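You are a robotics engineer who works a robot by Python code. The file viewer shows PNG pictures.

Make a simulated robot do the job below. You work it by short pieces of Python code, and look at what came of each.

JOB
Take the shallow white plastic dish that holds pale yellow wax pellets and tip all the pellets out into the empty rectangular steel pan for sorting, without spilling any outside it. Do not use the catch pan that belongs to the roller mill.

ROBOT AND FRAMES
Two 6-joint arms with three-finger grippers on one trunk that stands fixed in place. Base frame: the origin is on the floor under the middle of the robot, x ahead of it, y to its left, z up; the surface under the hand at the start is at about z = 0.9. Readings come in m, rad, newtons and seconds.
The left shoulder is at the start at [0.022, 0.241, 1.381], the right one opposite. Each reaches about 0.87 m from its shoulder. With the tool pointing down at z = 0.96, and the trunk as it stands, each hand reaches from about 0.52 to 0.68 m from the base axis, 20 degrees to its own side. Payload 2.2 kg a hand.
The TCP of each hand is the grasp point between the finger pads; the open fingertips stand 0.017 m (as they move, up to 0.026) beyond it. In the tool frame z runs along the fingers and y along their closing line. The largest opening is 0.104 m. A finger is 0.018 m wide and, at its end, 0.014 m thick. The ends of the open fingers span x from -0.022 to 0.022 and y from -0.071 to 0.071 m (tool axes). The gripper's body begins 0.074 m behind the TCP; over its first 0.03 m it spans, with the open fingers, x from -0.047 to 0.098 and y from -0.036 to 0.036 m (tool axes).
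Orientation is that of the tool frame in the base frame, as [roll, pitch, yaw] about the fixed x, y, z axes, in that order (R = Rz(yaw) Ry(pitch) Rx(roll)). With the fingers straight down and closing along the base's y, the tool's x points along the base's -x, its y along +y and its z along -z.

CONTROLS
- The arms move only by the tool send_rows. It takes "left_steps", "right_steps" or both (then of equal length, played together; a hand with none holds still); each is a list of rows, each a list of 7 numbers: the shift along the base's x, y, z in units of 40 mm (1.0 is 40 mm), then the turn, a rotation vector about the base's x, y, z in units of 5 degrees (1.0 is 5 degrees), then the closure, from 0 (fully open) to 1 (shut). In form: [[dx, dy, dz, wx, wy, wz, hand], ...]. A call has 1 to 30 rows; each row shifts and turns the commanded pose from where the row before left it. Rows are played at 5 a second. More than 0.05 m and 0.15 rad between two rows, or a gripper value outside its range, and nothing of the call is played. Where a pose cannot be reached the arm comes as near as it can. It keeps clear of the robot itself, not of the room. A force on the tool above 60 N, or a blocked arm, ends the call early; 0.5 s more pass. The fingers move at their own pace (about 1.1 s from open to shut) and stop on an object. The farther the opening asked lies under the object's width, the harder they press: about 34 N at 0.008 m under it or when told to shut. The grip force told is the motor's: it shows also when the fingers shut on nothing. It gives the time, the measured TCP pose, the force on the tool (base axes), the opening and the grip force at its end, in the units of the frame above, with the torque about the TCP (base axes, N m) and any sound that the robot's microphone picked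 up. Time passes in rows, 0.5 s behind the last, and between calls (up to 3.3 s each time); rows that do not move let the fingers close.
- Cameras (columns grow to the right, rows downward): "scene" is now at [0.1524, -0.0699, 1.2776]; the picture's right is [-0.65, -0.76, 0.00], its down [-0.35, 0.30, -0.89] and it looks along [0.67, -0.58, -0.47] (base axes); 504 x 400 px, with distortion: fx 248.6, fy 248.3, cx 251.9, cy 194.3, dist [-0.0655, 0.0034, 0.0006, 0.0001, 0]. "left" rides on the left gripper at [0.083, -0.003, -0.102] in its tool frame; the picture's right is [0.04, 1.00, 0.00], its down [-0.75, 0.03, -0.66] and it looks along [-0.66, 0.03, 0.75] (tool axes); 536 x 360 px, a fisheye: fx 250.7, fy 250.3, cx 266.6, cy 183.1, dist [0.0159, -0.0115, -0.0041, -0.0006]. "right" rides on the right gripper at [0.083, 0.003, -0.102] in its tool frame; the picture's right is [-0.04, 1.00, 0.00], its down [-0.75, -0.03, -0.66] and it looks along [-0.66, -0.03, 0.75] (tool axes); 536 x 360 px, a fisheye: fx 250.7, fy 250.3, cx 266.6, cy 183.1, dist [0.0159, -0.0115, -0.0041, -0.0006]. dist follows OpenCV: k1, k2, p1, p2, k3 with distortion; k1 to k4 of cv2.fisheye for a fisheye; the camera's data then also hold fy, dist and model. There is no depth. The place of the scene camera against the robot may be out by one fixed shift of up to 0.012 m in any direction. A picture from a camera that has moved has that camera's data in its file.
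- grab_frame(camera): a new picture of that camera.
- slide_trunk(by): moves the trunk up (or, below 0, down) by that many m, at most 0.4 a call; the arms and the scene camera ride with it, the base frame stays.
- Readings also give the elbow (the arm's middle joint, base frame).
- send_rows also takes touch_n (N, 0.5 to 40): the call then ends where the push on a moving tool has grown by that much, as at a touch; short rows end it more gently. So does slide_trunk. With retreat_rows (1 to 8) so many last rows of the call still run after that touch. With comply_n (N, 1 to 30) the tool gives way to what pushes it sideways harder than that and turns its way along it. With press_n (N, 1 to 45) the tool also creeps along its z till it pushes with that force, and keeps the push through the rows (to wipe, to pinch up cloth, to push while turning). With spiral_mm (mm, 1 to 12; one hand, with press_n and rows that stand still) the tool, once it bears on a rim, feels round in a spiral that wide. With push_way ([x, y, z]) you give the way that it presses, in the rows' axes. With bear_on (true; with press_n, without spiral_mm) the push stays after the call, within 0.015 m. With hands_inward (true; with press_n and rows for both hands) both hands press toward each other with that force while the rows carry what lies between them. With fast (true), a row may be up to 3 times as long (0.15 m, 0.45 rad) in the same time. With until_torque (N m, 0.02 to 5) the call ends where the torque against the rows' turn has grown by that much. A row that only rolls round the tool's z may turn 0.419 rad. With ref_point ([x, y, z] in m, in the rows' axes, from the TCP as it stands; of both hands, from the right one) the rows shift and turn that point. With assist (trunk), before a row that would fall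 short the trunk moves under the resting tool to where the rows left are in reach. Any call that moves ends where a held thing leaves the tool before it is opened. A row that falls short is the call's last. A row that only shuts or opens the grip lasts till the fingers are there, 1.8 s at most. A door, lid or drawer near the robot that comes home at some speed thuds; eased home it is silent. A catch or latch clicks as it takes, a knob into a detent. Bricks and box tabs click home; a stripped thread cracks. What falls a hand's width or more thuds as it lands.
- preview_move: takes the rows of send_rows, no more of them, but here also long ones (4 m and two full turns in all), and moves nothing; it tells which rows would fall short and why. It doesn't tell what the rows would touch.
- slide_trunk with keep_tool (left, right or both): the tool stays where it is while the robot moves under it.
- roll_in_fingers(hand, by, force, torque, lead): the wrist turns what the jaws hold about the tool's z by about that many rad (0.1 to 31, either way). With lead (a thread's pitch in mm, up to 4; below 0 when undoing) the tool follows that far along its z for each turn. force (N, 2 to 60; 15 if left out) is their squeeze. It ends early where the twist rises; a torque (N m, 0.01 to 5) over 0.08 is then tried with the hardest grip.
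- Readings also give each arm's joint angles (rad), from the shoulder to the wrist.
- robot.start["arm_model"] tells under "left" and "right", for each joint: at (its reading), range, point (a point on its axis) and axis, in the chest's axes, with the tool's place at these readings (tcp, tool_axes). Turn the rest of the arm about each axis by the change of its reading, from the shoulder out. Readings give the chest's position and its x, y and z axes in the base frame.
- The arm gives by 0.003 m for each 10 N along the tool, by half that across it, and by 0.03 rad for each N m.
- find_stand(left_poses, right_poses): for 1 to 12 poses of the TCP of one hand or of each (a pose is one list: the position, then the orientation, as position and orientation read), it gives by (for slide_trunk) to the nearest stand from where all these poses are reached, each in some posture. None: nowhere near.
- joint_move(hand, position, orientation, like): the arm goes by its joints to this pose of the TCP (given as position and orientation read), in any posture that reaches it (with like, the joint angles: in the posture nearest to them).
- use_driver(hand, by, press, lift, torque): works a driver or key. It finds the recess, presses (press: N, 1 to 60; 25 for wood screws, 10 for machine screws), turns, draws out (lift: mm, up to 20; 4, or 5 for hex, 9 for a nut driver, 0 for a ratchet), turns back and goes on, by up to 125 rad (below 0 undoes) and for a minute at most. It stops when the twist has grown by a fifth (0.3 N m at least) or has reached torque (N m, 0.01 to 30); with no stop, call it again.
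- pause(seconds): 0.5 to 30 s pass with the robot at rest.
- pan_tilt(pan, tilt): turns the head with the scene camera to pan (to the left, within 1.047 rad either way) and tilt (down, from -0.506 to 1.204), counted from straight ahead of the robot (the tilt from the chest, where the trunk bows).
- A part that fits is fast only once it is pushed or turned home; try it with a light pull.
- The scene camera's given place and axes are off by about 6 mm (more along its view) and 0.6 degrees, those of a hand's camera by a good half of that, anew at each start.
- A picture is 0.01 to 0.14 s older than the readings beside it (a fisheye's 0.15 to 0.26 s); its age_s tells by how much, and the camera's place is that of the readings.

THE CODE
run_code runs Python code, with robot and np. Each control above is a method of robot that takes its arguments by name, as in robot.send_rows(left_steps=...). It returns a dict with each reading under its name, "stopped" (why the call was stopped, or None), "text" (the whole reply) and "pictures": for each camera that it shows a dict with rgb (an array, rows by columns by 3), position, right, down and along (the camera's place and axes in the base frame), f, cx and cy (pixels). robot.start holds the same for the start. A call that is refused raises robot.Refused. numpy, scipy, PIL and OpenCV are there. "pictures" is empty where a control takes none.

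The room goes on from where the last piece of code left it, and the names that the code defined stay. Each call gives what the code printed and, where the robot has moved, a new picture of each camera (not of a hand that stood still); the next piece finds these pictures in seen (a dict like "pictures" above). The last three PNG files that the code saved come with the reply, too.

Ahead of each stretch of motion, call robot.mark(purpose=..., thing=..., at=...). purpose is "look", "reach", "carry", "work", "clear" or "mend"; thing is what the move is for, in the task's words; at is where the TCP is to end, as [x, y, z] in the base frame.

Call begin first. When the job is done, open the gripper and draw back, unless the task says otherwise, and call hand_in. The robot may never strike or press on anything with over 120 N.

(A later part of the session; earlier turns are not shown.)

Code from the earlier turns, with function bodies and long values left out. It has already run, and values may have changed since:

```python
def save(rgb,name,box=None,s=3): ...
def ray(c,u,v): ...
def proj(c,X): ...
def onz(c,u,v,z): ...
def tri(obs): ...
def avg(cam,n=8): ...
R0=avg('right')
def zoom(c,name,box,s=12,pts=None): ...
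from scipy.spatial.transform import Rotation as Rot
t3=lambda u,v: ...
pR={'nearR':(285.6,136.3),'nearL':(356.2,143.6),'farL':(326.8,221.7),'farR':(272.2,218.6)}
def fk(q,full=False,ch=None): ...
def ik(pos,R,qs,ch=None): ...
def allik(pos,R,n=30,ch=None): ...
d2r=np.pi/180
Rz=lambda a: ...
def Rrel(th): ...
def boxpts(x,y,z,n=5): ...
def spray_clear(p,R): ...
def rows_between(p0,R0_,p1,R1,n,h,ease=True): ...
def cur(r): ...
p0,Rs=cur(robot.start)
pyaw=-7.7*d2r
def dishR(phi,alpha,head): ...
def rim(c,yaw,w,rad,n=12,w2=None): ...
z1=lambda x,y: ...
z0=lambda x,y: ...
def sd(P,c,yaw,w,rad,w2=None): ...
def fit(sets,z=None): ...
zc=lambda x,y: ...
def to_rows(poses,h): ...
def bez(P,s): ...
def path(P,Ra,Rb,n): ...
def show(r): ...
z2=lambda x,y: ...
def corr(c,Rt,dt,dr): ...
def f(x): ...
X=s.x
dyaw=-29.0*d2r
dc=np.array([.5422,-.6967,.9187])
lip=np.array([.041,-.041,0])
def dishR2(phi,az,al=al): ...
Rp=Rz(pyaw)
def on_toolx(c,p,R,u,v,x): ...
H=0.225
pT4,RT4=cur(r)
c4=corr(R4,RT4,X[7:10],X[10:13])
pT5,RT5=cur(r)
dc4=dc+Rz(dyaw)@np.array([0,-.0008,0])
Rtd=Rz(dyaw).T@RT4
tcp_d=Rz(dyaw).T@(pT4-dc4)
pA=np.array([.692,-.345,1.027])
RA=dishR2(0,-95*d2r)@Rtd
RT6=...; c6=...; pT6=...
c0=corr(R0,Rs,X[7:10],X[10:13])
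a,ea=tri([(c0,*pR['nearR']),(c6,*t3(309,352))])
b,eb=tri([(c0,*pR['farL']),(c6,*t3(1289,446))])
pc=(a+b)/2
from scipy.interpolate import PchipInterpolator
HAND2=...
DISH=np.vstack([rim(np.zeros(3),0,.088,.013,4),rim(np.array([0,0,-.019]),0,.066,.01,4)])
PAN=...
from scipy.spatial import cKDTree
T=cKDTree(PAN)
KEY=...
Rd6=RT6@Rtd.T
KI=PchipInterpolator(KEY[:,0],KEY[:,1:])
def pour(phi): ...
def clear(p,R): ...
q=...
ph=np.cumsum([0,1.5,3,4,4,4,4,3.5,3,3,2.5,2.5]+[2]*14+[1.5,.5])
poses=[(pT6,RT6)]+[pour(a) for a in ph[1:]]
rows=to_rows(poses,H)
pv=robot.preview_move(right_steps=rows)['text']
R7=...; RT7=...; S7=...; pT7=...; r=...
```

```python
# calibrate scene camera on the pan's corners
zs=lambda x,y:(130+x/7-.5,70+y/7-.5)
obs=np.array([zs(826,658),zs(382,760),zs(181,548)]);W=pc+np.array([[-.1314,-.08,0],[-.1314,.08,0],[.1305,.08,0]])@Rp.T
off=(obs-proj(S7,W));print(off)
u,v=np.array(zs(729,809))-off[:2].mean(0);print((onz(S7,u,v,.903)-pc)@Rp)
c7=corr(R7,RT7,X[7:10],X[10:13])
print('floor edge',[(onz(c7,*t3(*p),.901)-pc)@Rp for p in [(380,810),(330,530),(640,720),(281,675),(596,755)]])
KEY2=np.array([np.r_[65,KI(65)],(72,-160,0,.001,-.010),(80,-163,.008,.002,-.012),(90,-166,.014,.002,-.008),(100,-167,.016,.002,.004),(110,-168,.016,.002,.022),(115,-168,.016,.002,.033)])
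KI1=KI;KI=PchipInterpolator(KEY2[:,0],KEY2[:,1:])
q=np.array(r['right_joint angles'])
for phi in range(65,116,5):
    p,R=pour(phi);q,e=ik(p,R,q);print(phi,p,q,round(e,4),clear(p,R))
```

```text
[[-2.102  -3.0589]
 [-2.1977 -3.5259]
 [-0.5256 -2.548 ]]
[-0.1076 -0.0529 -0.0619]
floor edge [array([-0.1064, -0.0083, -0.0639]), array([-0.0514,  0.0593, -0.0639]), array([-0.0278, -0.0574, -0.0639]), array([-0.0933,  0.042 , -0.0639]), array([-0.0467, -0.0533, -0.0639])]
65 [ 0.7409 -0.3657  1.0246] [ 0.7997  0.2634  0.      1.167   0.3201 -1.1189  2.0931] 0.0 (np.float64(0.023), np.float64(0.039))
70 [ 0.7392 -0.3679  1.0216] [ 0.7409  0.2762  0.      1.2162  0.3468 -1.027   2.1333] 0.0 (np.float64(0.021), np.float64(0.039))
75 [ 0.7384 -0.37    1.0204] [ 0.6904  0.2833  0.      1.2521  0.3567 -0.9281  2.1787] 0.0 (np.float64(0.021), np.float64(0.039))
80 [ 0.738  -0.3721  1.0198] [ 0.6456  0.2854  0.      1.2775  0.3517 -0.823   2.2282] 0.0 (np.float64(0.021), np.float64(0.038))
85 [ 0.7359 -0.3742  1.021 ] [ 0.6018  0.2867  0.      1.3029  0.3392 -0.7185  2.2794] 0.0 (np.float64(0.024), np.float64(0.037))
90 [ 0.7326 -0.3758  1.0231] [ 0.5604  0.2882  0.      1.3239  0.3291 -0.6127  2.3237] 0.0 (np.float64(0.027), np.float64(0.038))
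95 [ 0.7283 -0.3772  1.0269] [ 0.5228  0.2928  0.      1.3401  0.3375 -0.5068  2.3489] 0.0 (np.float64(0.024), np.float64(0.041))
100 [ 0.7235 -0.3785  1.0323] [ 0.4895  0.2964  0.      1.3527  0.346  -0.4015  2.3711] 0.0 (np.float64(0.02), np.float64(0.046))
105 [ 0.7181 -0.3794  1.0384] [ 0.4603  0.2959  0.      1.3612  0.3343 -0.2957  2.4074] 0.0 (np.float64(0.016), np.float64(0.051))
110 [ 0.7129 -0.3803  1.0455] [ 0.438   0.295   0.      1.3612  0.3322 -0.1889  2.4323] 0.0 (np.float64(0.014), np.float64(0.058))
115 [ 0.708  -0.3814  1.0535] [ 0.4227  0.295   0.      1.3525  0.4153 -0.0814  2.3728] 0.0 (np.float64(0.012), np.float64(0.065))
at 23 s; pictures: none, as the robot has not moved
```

```python
ph=65+np.cumsum([0,.5,1]+[1.25]*12+[1.5]*6+[2]*4+[1,.5]);print(ph)
poses=[(pT7,RT7)]+[pour(a) for a in ph[1:]]
rows=to_rows([pour(a) for a in ph],H)+[[0,0,0,0,0,0,H]]*3
pv=robot.preview_move(right_steps=rows)['text'];print(pv)
if 'every row is in reach' in pv:
    r=robot.send_rows(right_steps=rows);show(r);print(poses[-1][0])
    R8=avg('right',1);S8=avg('scene',1);pT8,RT8=cur(r)
    zoom(R8,'a.png',(0,0,536,360),3)
    zoom(S8,'b.png',(130,70,300,210),7)
```

```text
[ 65.    65.5   66.5   67.75  69.    70.25  71.5   72.75  74.    75.25  76.5   77.75  79.    80.25  81.5   83.    84.5   86.    87.5   89.    90.5   92.5
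  94.5   96.5   98.5   99.5  100.  ]
every row is in reach
{'stopped': None, 'clock': 29.8, 'right_position': [0.7249, -0.3787, 1.0333], 'right_orientation': [1.795, -0.862, 1.362], 'right_ft_force': [0.2, 0.3, 0.4], 'right_mean force': [-0.06, 0.37, -0.21], 'right_torque': [0.0, 0.0, 0.01], 'right_width': 0.0842, 'right_gripper_force': 7.5, 'right_joint angles': [0.489, 0.3, 0.0, 1.354, 0.349, -0.403, 2.374], 'right_elbow': [0.1988, -0.3432, 1.0123], "right joints allow a turn about the tool's z of": [0.524, -5.411], 'chest position': [0.0072, -0.0008, 1.2908]} []
[ 0.7235 -0.3785  1.0323]
at 30 s; pictures: scene, right, a.png, b.png
```

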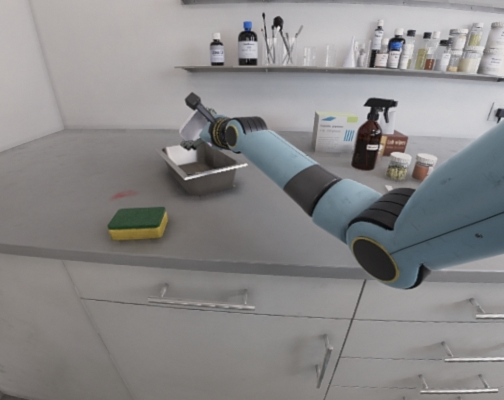

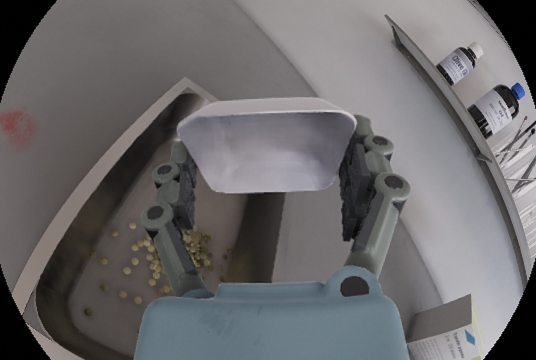

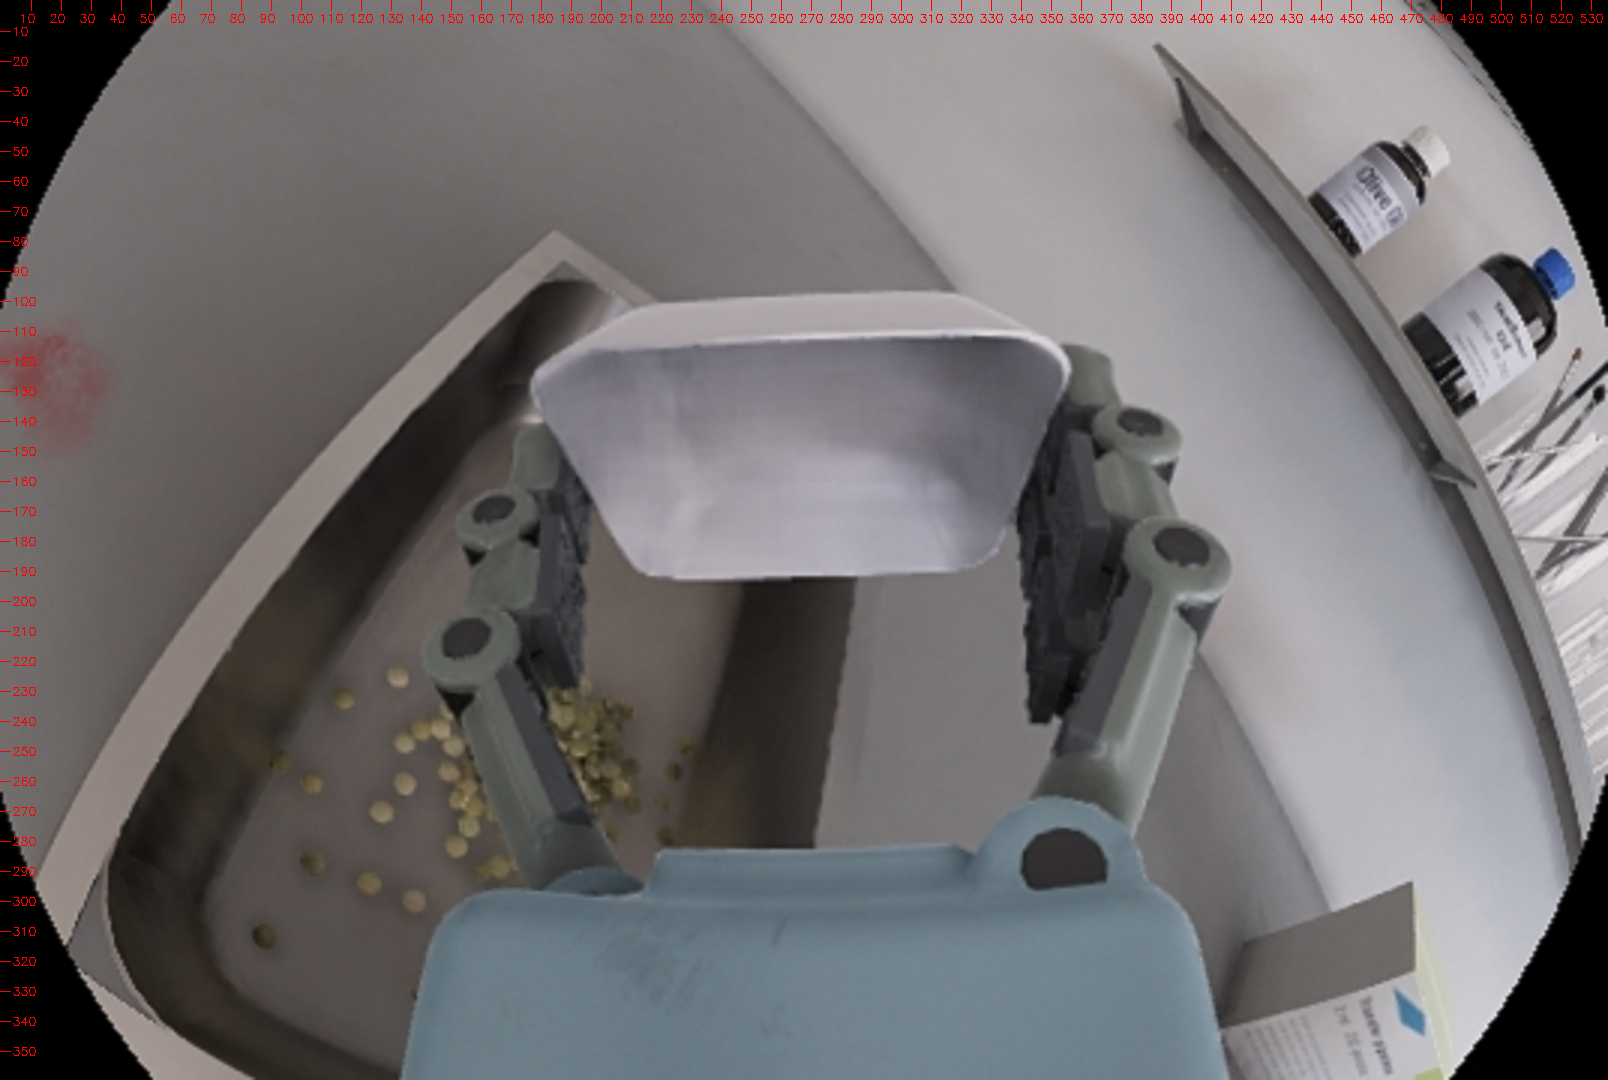

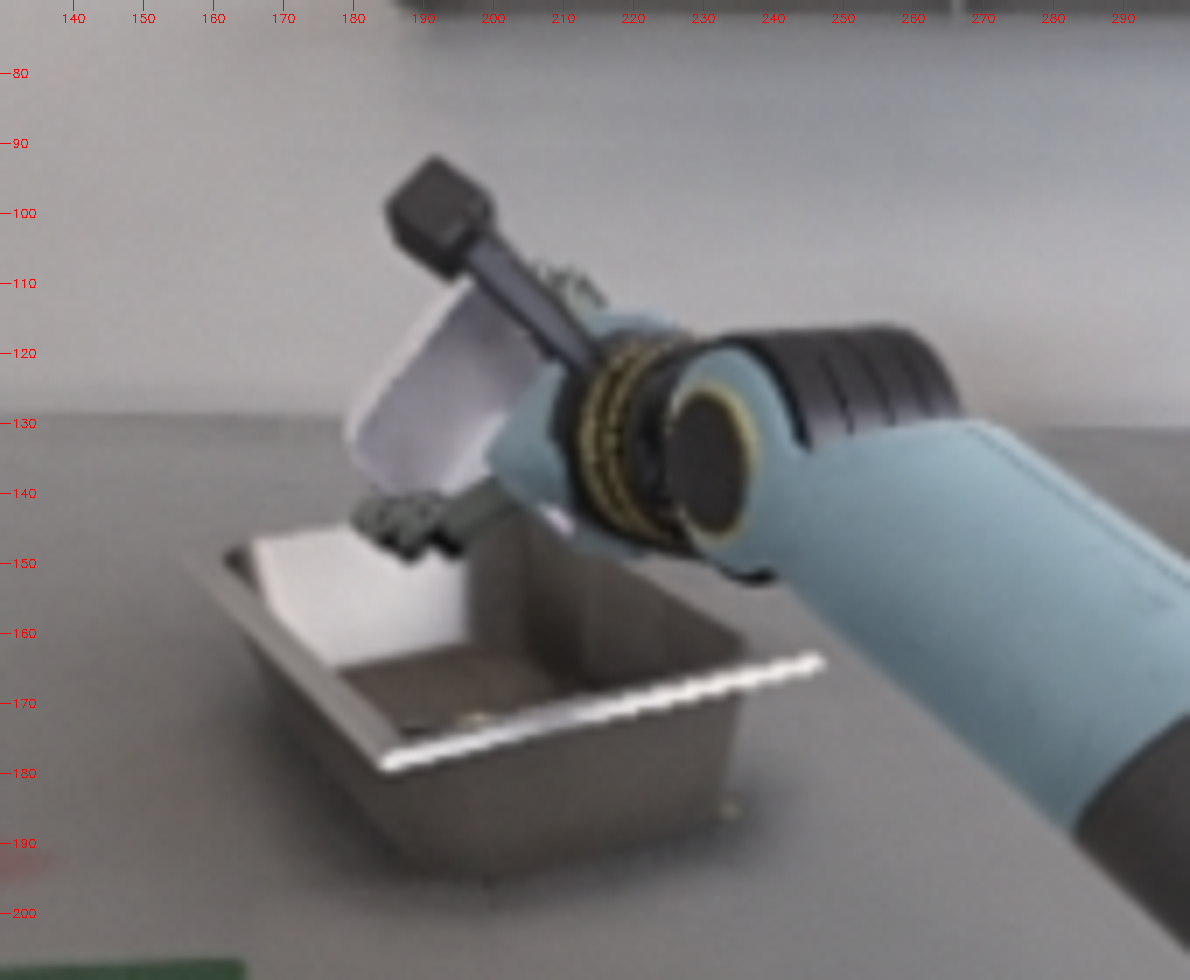

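```python
pB=np.array([.5345,-.6915,.929+.006])
n=24;ss=(1-np.cos(np.pi*np.linspace(0,1,n+1)))/2
rv=Rot.from_matrix(RT4@RT8.T).as_rotvec();print(np.linalg.norm(rv)/d2r)
w=np.array([.3,.7]+[1]*15+[.8,.6,.4,.2,0,0,0]);sr=np.r_[0,np.cumsum(w)]/w.sum()
poses=[(bez([pT8,pT8+[-.09,-.02,.07],pB+[-.005,.02,.17],pB],s),Rot.from_rotvec(rv*t).as_matrix()@RT8) for s,t in zip(ss,sr)]
q=np.array(r['right_joint angles']);ok=True
for p,R in poses:
    q,e=ik(p,R,q);cl=clear(p,R);print(p,q,round(e,4),cl,round(spray_clear(p,R),3));ok&=(e<1e-3 and min(cl)>.015 and q[3]>.5 and abs(q[5])<1.9)
rows=to_rows(poses,H);print(max(np.linalg.norm(a[3:6])*5*d2r for a in rows),max(np.linalg.norm(a[:3])*.04 for a in rows))
pv=robot.preview_move(right_steps=rows)['text'];print(pv,ok)
if ok and 'every row is in reach' in pv:
    robot.mark(purpose='carry',thing='empty white plastic dish',at=[.5345,-.6915,.929])
    r=robot.send_rows(right_steps=rows);show(r)
    if not r['stopped']:
        pn,Rn=cur(r);d=(np.array([.5345,-.6915,.9285])-pn)/.04
        r=robot.send_rows(right_steps=[[*(d*k).tolist(),0,0,0,H] for k in (.45,.35,.2)],touch_n=3);show(r)
    R9=avg('right',4);zoom(R9,'a.png',(130,85,410,260),5,proj(c4,rim(dc,dyaw,.088,.0129,4)))
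```

```text
130.25779581115756
[ 0.7249 -0.3787  1.0333] [ 0.4949  0.2956  0.      1.3482  0.3451 -0.4033  2.3733] 0.0 (np.float64(0.021), np.float64(0.046)) 0.328
[ 0.7237 -0.379   1.0342] [ 0.4956  0.3058  0.      1.356   0.389  -0.4275  2.3112] 0.0 (np.float64(0.023), np.float64(0.047)) 0.324
[ 0.7203 -0.3799  1.0368] [ 0.4971  0.3307  0.      1.3764  0.473  -0.4888  2.1861] 0.0 (np.float64(0.03), np.float64(0.048)) 0.315
[ 0.7146 -0.3821  1.041 ] [ 0.5022  0.3668  0.      1.4037  0.562  -0.582   2.0394] 0.0 (np.float64(0.041), np.float64(0.047)) 0.303
[ 0.7066 -0.386   1.0464] [ 0.5075  0.4074  0.      1.4344  0.6286 -0.6814  1.9208] 0.0 (np.float64(0.05), np.float64(0.044)) 0.291
[ 0.6966 -0.3924  1.0527] [ 0.5136  0.4536  0.      1.4649  0.6856 -0.7827  1.8179] 0.0 (np.float64(0.055), np.float64(0.039)) 0.282
[ 0.6848 -0.4022  1.0593] [ 0.5205  0.5065  0.      1.4916  0.7408 -0.8822  1.7226] 0.0 (np.float64(0.055), np.float64(0.036)) 0.275
[ 0.6713 -0.4157  1.0658] [ 0.5279  0.5661  0.      1.5108  0.7982 -0.9763  1.6286] 0.0 (np.float64(0.044), np.float64(0.04)) 0.268
[ 0.6565 -0.4332  1.0714] [ 0.5354  0.6313  0.      1.5195  0.8584 -1.0626  1.5309] 0.0 (np.float64(0.044), np.float64(0.05)) 0.25
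[ 0.6409 -0.4546  1.0756] [ 0.5425  0.699   0.      1.5151  0.9188 -1.1396  1.4256] 0.0 (np.float64(0.051), np.float64(0.061)) 0.227
[ 0.6249 -0.4794  1.0777] [ 0.5493  0.7651  0.      1.4965  0.9742 -1.2076  1.3099] 0.0 (np.float64(0.065), np.float64(0.074)) 0.206
[ 0.6091 -0.5066  1.0774] [ 0.5563  0.8246  0.      1.4638  1.0176 -1.2675  1.1828] 0.0 (np.float64(0.091), np.float64(0.087)) 0.181
[ 0.5941 -0.5351  1.0742] [ 0.5646  0.8729  0.      1.4188  1.0423 -1.3203  1.0453] 0.0 (np.float64(0.122), np.float64(0.107)) 0.156
[ 0.5802 -0.5636  1.0679] [ 0.5751  0.9069  0.      1.3645  1.0434 -1.3659  0.9004] 0.0 (np.float64(0.136), np.float64(0.127)) 0.13
[ 0.568  -0.5908  1.0585] [ 0.5879  0.9259  0.      1.3051  1.0195 -1.4023  0.7522] 0.0 (np.float64(0.141), np.float64(0.14)) 0.108
[ 0.5577 -0.6156  1.0464] [ 0.6015  0.9308  0.      1.2451  0.9724 -1.4272  0.6056] 0.0 (np.float64(0.147), np.float64(0.155)) 0.084
[ 0.5495 -0.637   1.0319] [ 0.6139  0.9242  0.      1.1889  0.9067 -1.4387  0.4654] 0.0 (np.float64(0.154), np.float64(0.17)) 0.062
[ 0.5433 -0.6545  1.0158] [ 0.6229  0.9085  0.      1.1402  0.8277 -1.437   0.3358] 0.0 (np.float64(0.164), np.float64(0.181)) 0.045
[ 0.539 -0.668  0.999] [ 0.6248  0.8911  0.      1.0969  0.7601 -1.4176  0.234 ] 0.0 (np.float64(0.175), np.float64(0.191)) 0.033
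[ 0.5363 -0.6778  0.9823] [ 0.6236  0.8731  0.      1.0576  0.7058 -1.3888  0.158 ] 0.0 (np.float64(0.183), np.float64(0.2)) 0.025
[ 0.5349 -0.6842  0.9669] [ 0.6219  0.856   0.      1.0213  0.6663 -1.3568  0.1052] 0.0 (np.float64(0.188), np.float64(0.208)) 0.021
[ 0.5344 -0.6881  0.9537] [ 0.6215  0.8418  0.      0.9878  0.6434 -1.3261  0.0728] 0.0 (np.float64(0.191), np.float64(0.213)) 0.018
[ 0.5343 -0.6903  0.9435] [ 0.6224  0.8327  0.      0.9578  0.6392 -1.2999  0.0585] 0.0 (np.float64(0.192), np.float64(0.216)) 0.016
[ 0.5344 -0.6912  0.9372] [ 0.6236  0.8264  0.      0.939   0.6359 -1.2836  0.0498] 0.0 (np.float64(0.192), np.float64(0.218)) 0.015
[ 0.5345 -0.6915  0.935 ] [ 0.6241  0.8241  0.      0.9325  0.6347 -1.278   0.0468] 0.0 (np.float64(0.192), np.float64(0.219)) 0.015
0.12630152296084354 0.03241102854922298
every row is in reach True
{'stopped': None, 'clock': 35.0, 'right_position': [0.5334, -0.6922, 0.935], 'right_orientation': [-3.142, 0.413, 2.638], 'right_ft_force': [0.0, -0.7, 0.3], 'right_torque': [0.05, -0.02, 0.01], 'right_width': 0.0842, 'right_gripper_force': 7.5, 'right_joint angles': [0.618, 0.829, 0.0, 0.935, 0.642, -1.276, 0.049], 'right_elbow': [0.1824, -0.4964, 1.1156], "right joints allow a turn about the tool's z of": [2.967, -2.967], 'chest position': [0.007, -0.001, 1.2908]} []
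{'stopped': None, 'clock': 35.8, 'right_position': [0.5331, -0.6913, 0.928], 'right_orientation': [-3.14, 0.413, 2.638], 'right_ft_force': [-1.7, -0.5, 2.1], 'right_torque': [-0.04, 0.07, -0.03], 'right_width': 0.0842, 'right_gripper_force': 7.3, 'right_joint angles': [0.625, 0.82, 0.0, 0.918, 0.632, -1.265, 0.044], 'right_elbow': [0.1813, -0.4915, 1.1151], "right joints allow a turn about the tool's z of": [2.967, -2.967], 'chest position': [0.007, -0.0008, 1.2908]} []
at 36 s; pictures: scene, right, a.png
```

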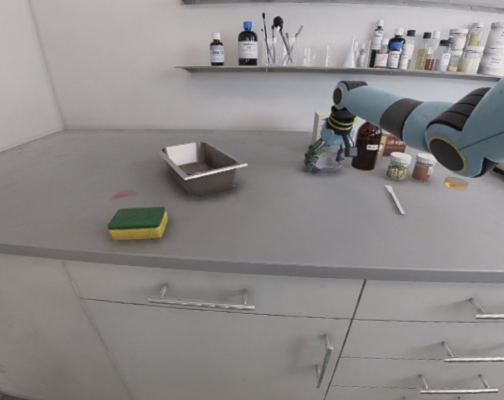

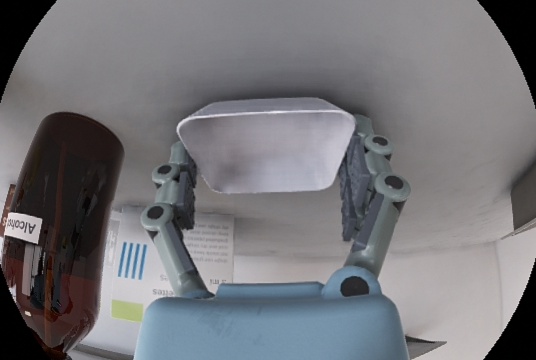

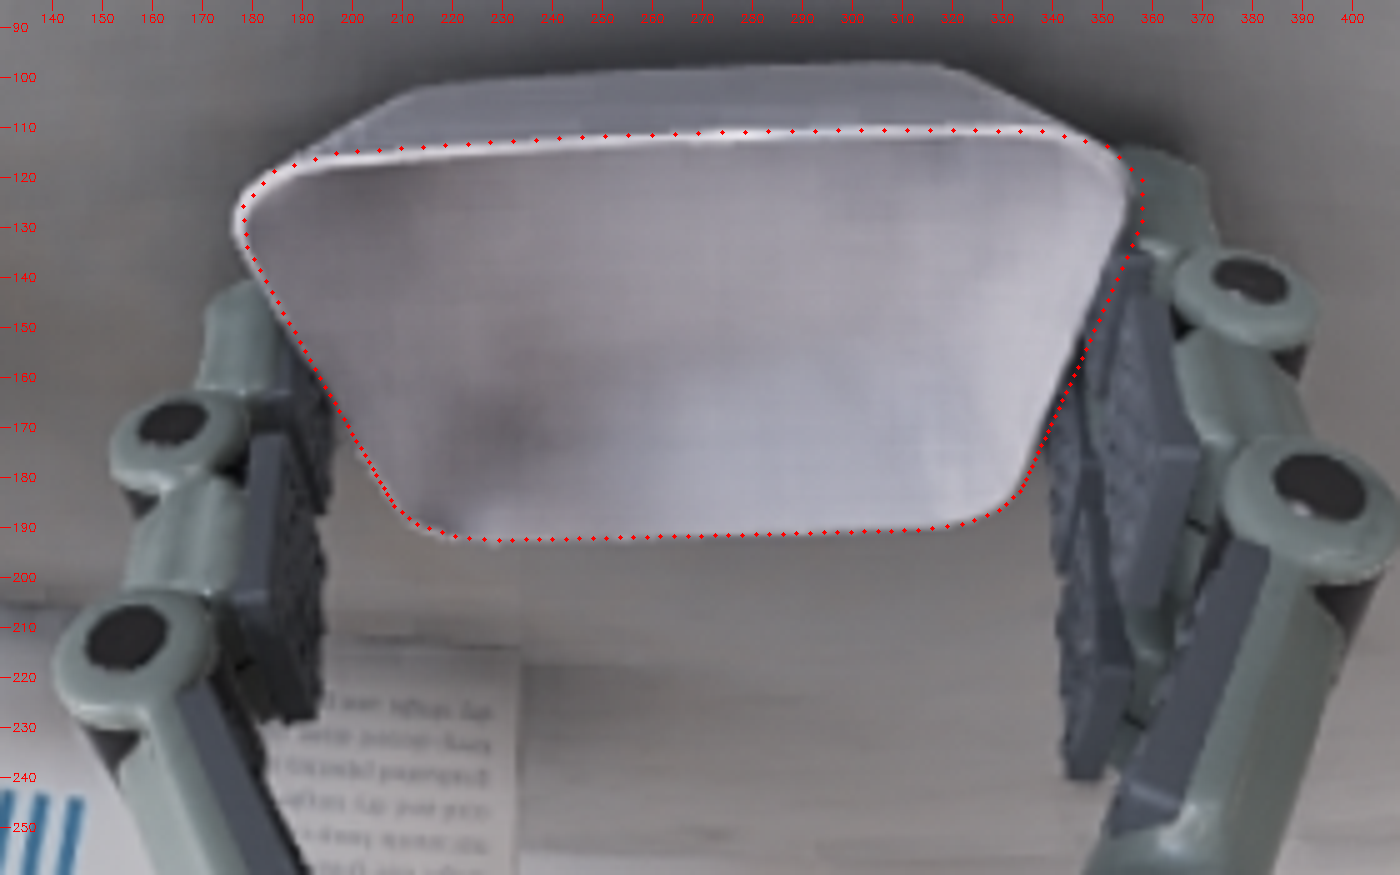

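```python
pn,Rn=cur(r);pE=np.array([.505,-.555,1.085]);RE=Rz(-8*d2r)@Rrel(17*d2r)
poses=path([pn,pn-.09*Rn[:,2]+[.015,-.008,0],pE],Rn,RE,12)
q=np.array(r['right_joint angles']);ok=True
for p,R in poses:
    q,e=ik(p,R,q);ok&=e<1e-3;print(p,q,round(spray_clear(p,R),3))
rows=to_rows(poses,0)
if ok:
    robot.mark(purpose='clear',thing='empty white plastic dish',at=pE.tolist())
    r=robot.send_rows(right_steps=[[0,0,0,0,0,0,.12],[0,0,0,0,0,0,0]]+rows);show(r)
    RF=avg('right');SF=avg('scene')
    zoom(RF,'a.png',(0,0,536,360),3);zoom(SF,'b.png',(90,110,400,260),5)
```

```text
[ 0.5331 -0.6913  0.928 ] [ 0.6142  0.8207  0.      0.9263  0.6365 -1.263   0.0483] 0.015
[ 0.5325 -0.6909  0.9308] [ 0.6131  0.825   0.      0.9343  0.6419 -1.2718  0.0447] 0.015
[ 0.5309 -0.6895  0.939 ] [ 0.6094  0.8372  0.      0.9587  0.6576 -1.2977  0.0353] 0.015
[ 0.5284 -0.686   0.952 ] [ 0.603   0.8559  0.      0.9996  0.682  -1.3392  0.0238] 0.017
[ 0.5251 -0.6792  0.9687] [ 0.594   0.8787  0.      1.0567  0.713  -1.3939  0.0146] 0.022
[ 0.5215 -0.6681  0.988 ] [ 0.5836  0.9027  0.      1.1279  0.748  -1.4583  0.0118] 0.031
[ 0.5178 -0.6524  1.0085] [ 0.5745  0.9243  0.      1.2088  0.7836 -1.5285  0.0174] 0.044
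[ 0.5142 -0.6328  1.0287] [ 0.5701  0.9397  0.      1.2932  0.816  -1.601   0.0307] 0.062
[ 0.5111 -0.611   1.0472] [ 0.5727  0.946   0.      1.3737  0.8414 -1.6723  0.0488] 0.083
[ 0.5085 -0.5896  1.063 ] [ 0.5821  0.9425  0.      1.4433  0.8579 -1.7382  0.0676] 0.103
[ 0.5066 -0.5715  1.075 ] [ 0.5947  0.9327  0.      1.4963  0.866  -1.7929  0.0833] 0.121
[ 0.5054 -0.5593  1.0825] [ 0.6052  0.9227  0.      1.5293  0.8687 -1.8294  0.0936] 0.133
[ 0.505 -0.555  1.085] [ 0.6092  0.9186  0.      1.5405  0.8692 -1.8422  0.0971] 0.137
{'stopped': None, 'clock': 39.4, 'right_position': [0.5067, -0.554, 1.0859], 'right_orientation': [-3.139, 0.296, 3.001], 'right_ft_force': [0.6, 0.4, 0.8], 'right_torque': [0.02, -0.01, 0.0], 'right_width': 0.1036, 'right_gripper_force': 0.1, 'right_joint angles': [0.613, 0.916, 0.0, 1.536, 0.864, -1.847, 0.094], 'right_elbow': [0.1673, -0.5141, 1.1344], "right joints allow a turn about the tool's z of": [2.793, -2.967], 'chest position': [0.0071, -0.0009, 1.2908]} []
at 39 s; pictures: scene, right, a.png, b.png
```

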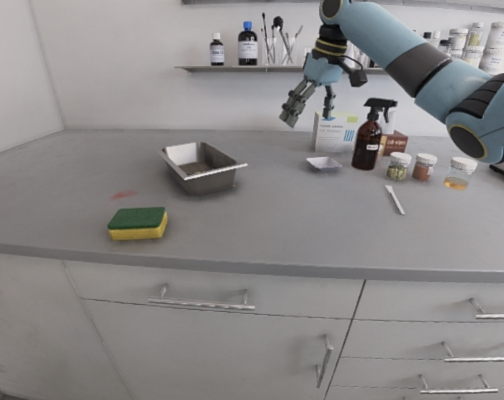

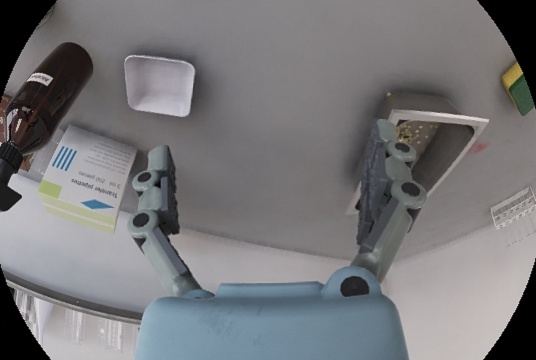

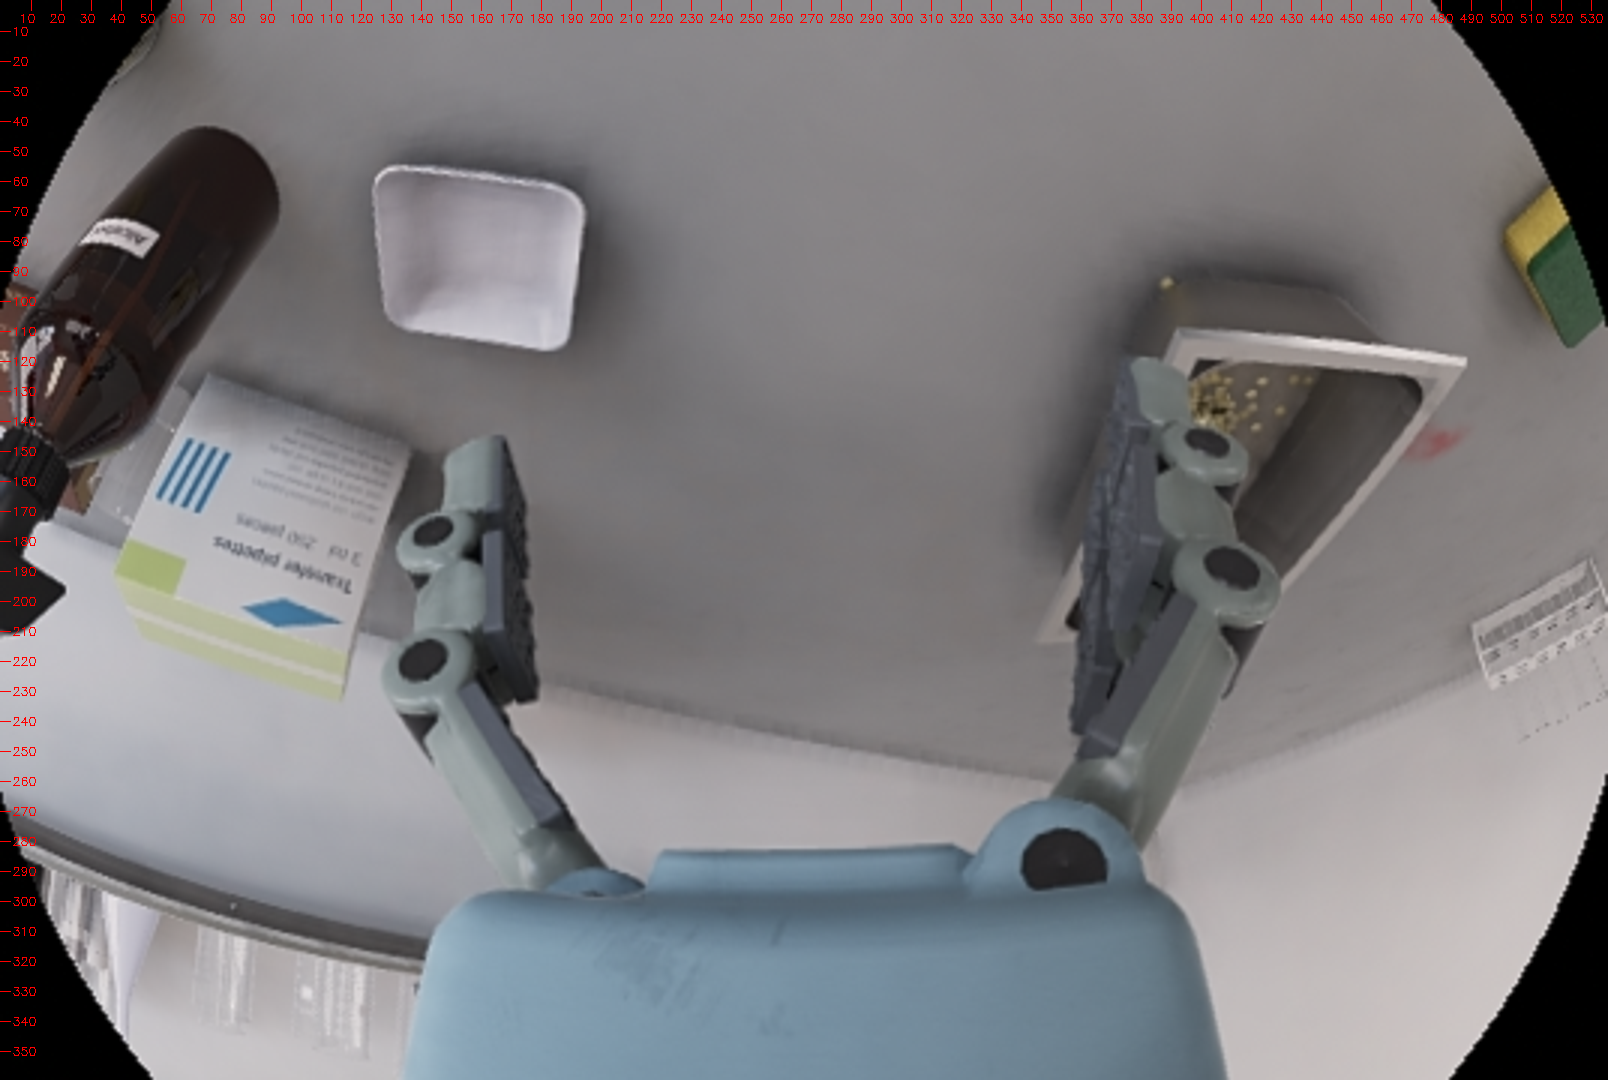

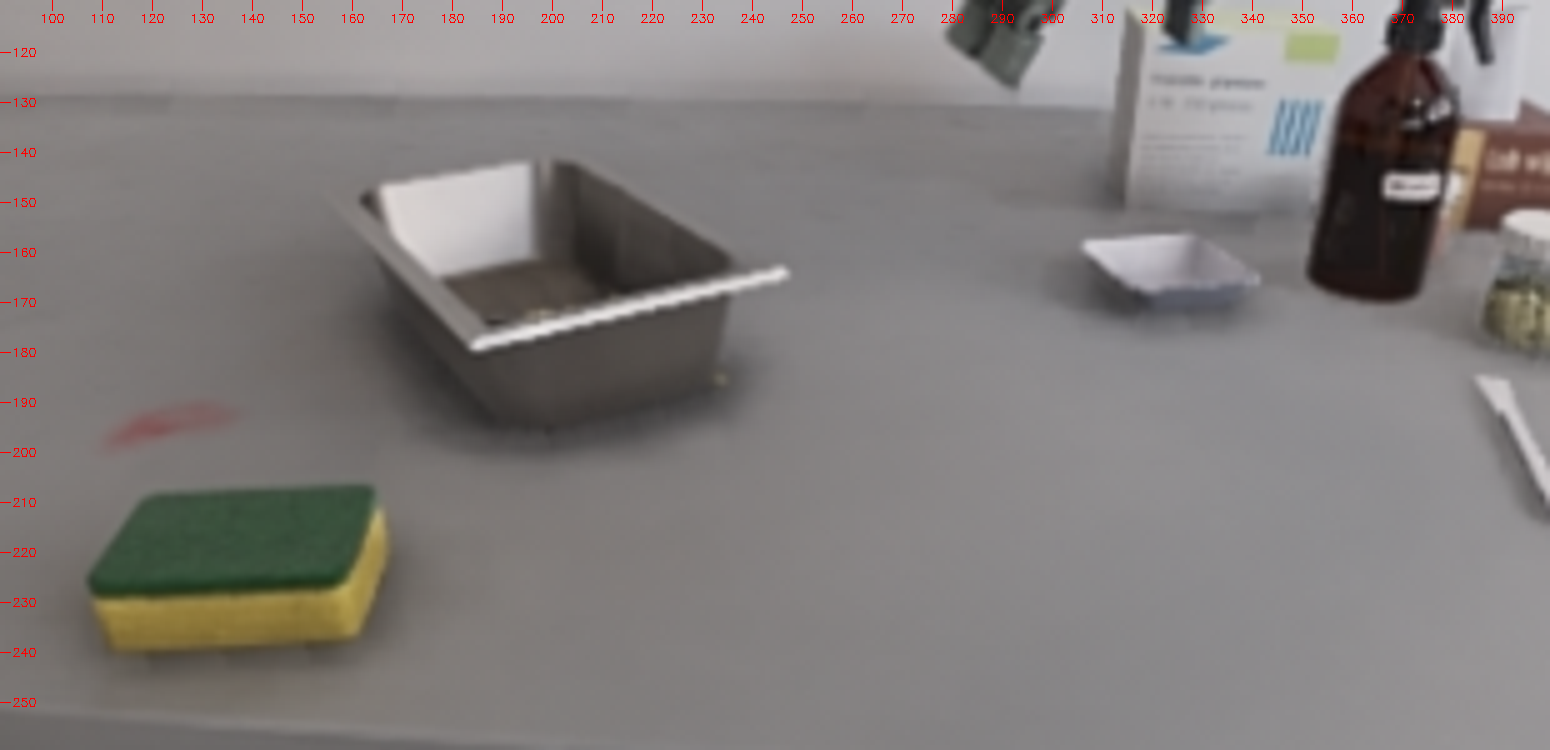

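```python
pF,RFt=cur(r);cF=corr(RF,RFt,X[7:10],X[10:13])
print('dot',[(onz(cF,*t3(1167,284),z)-pc)@Rp for z in (.901,.904)])
print('rim corners',[(onz(cF,*t3(*p),.965)-pc)@Rp for p in [(1176,331),(1467,362),(1036,641)]])
print('bottom edge',[(onz(cF,*t3(*p),.9)-pc)@Rp for p in [(1210,278),(1300,285),(1147,305)]])
zoom(RF,'a.png',(365,80,465,150),12,proj(cF,rim(pc-[0,0,.064],pyaw,.218,.001,2,.116))[::3])
zoom(RF,'b.png',(110,40,210,130),9,proj(cF,rim(dc,dyaw,.088,.0129,4)))
LF=avg('left');zoom(LF,'c.png',(0,60,200,300),4)
```

```text
dot [array([-0.107 , -0.0481, -0.0639]), array([-0.1093, -0.05  , -0.0609])]
rim corners [array([-0.1345, -0.0766,  0.0001]), array([-0.1344,  0.0862,  0.0001]), array([ 0.1273, -0.0738,  0.0001])]
bottom edge [array([-0.1119, -0.0264, -0.0649]), array([-0.1138,  0.0257, -0.0649]), array([-0.093 , -0.0539, -0.0649])]
at 39 s; pictures: a.png, b.png, c.png
```

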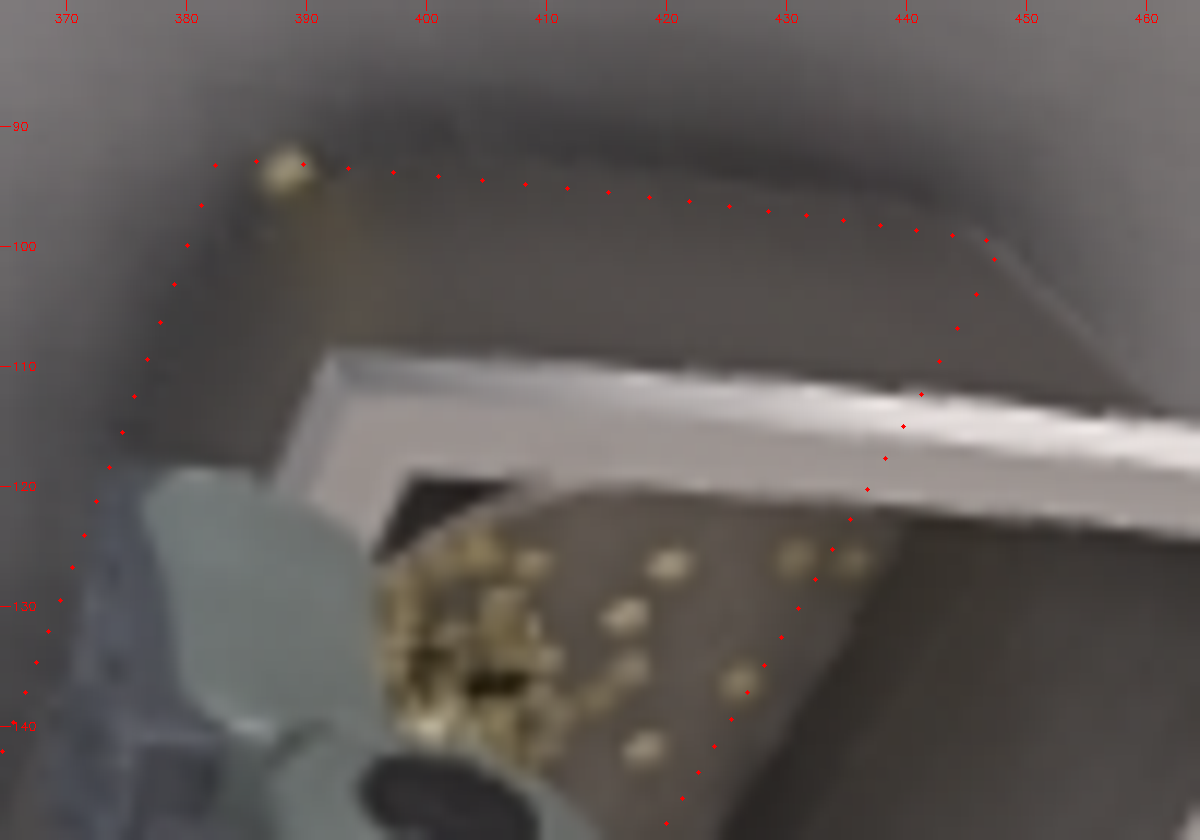

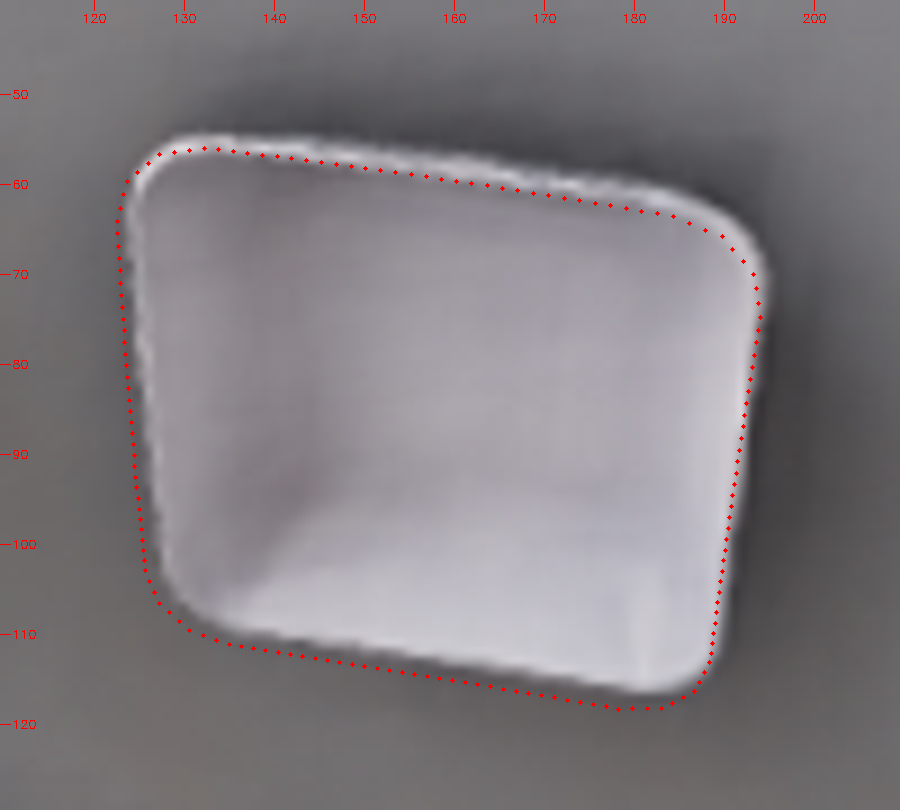

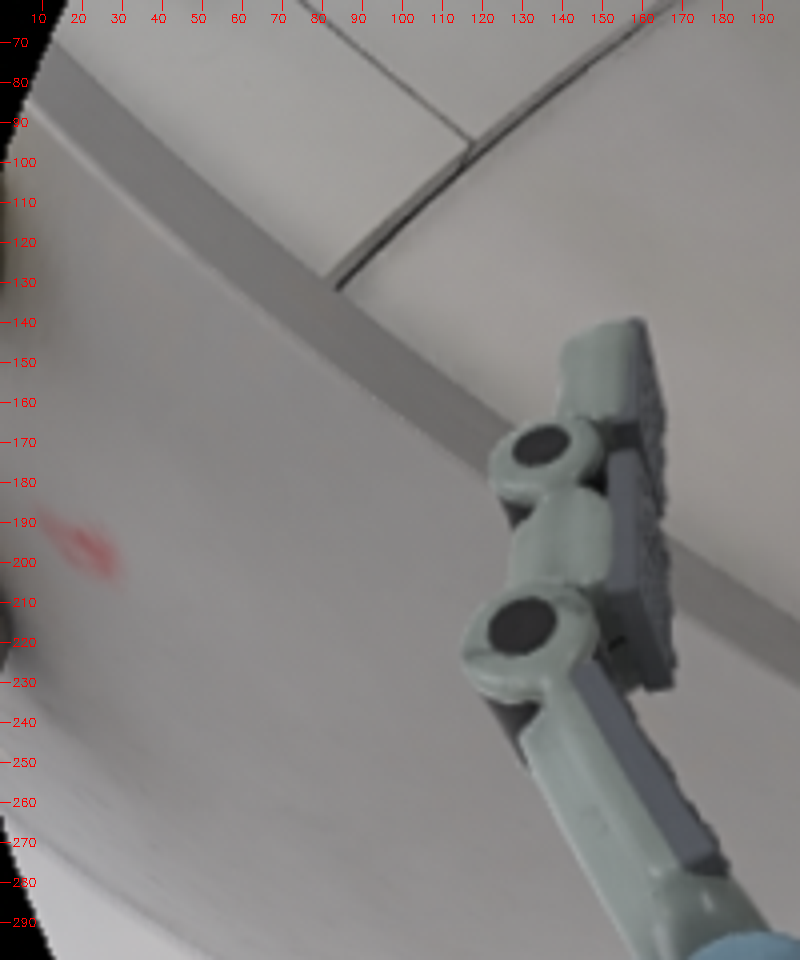

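Request:
hand_in()

```text
Handed in.
```

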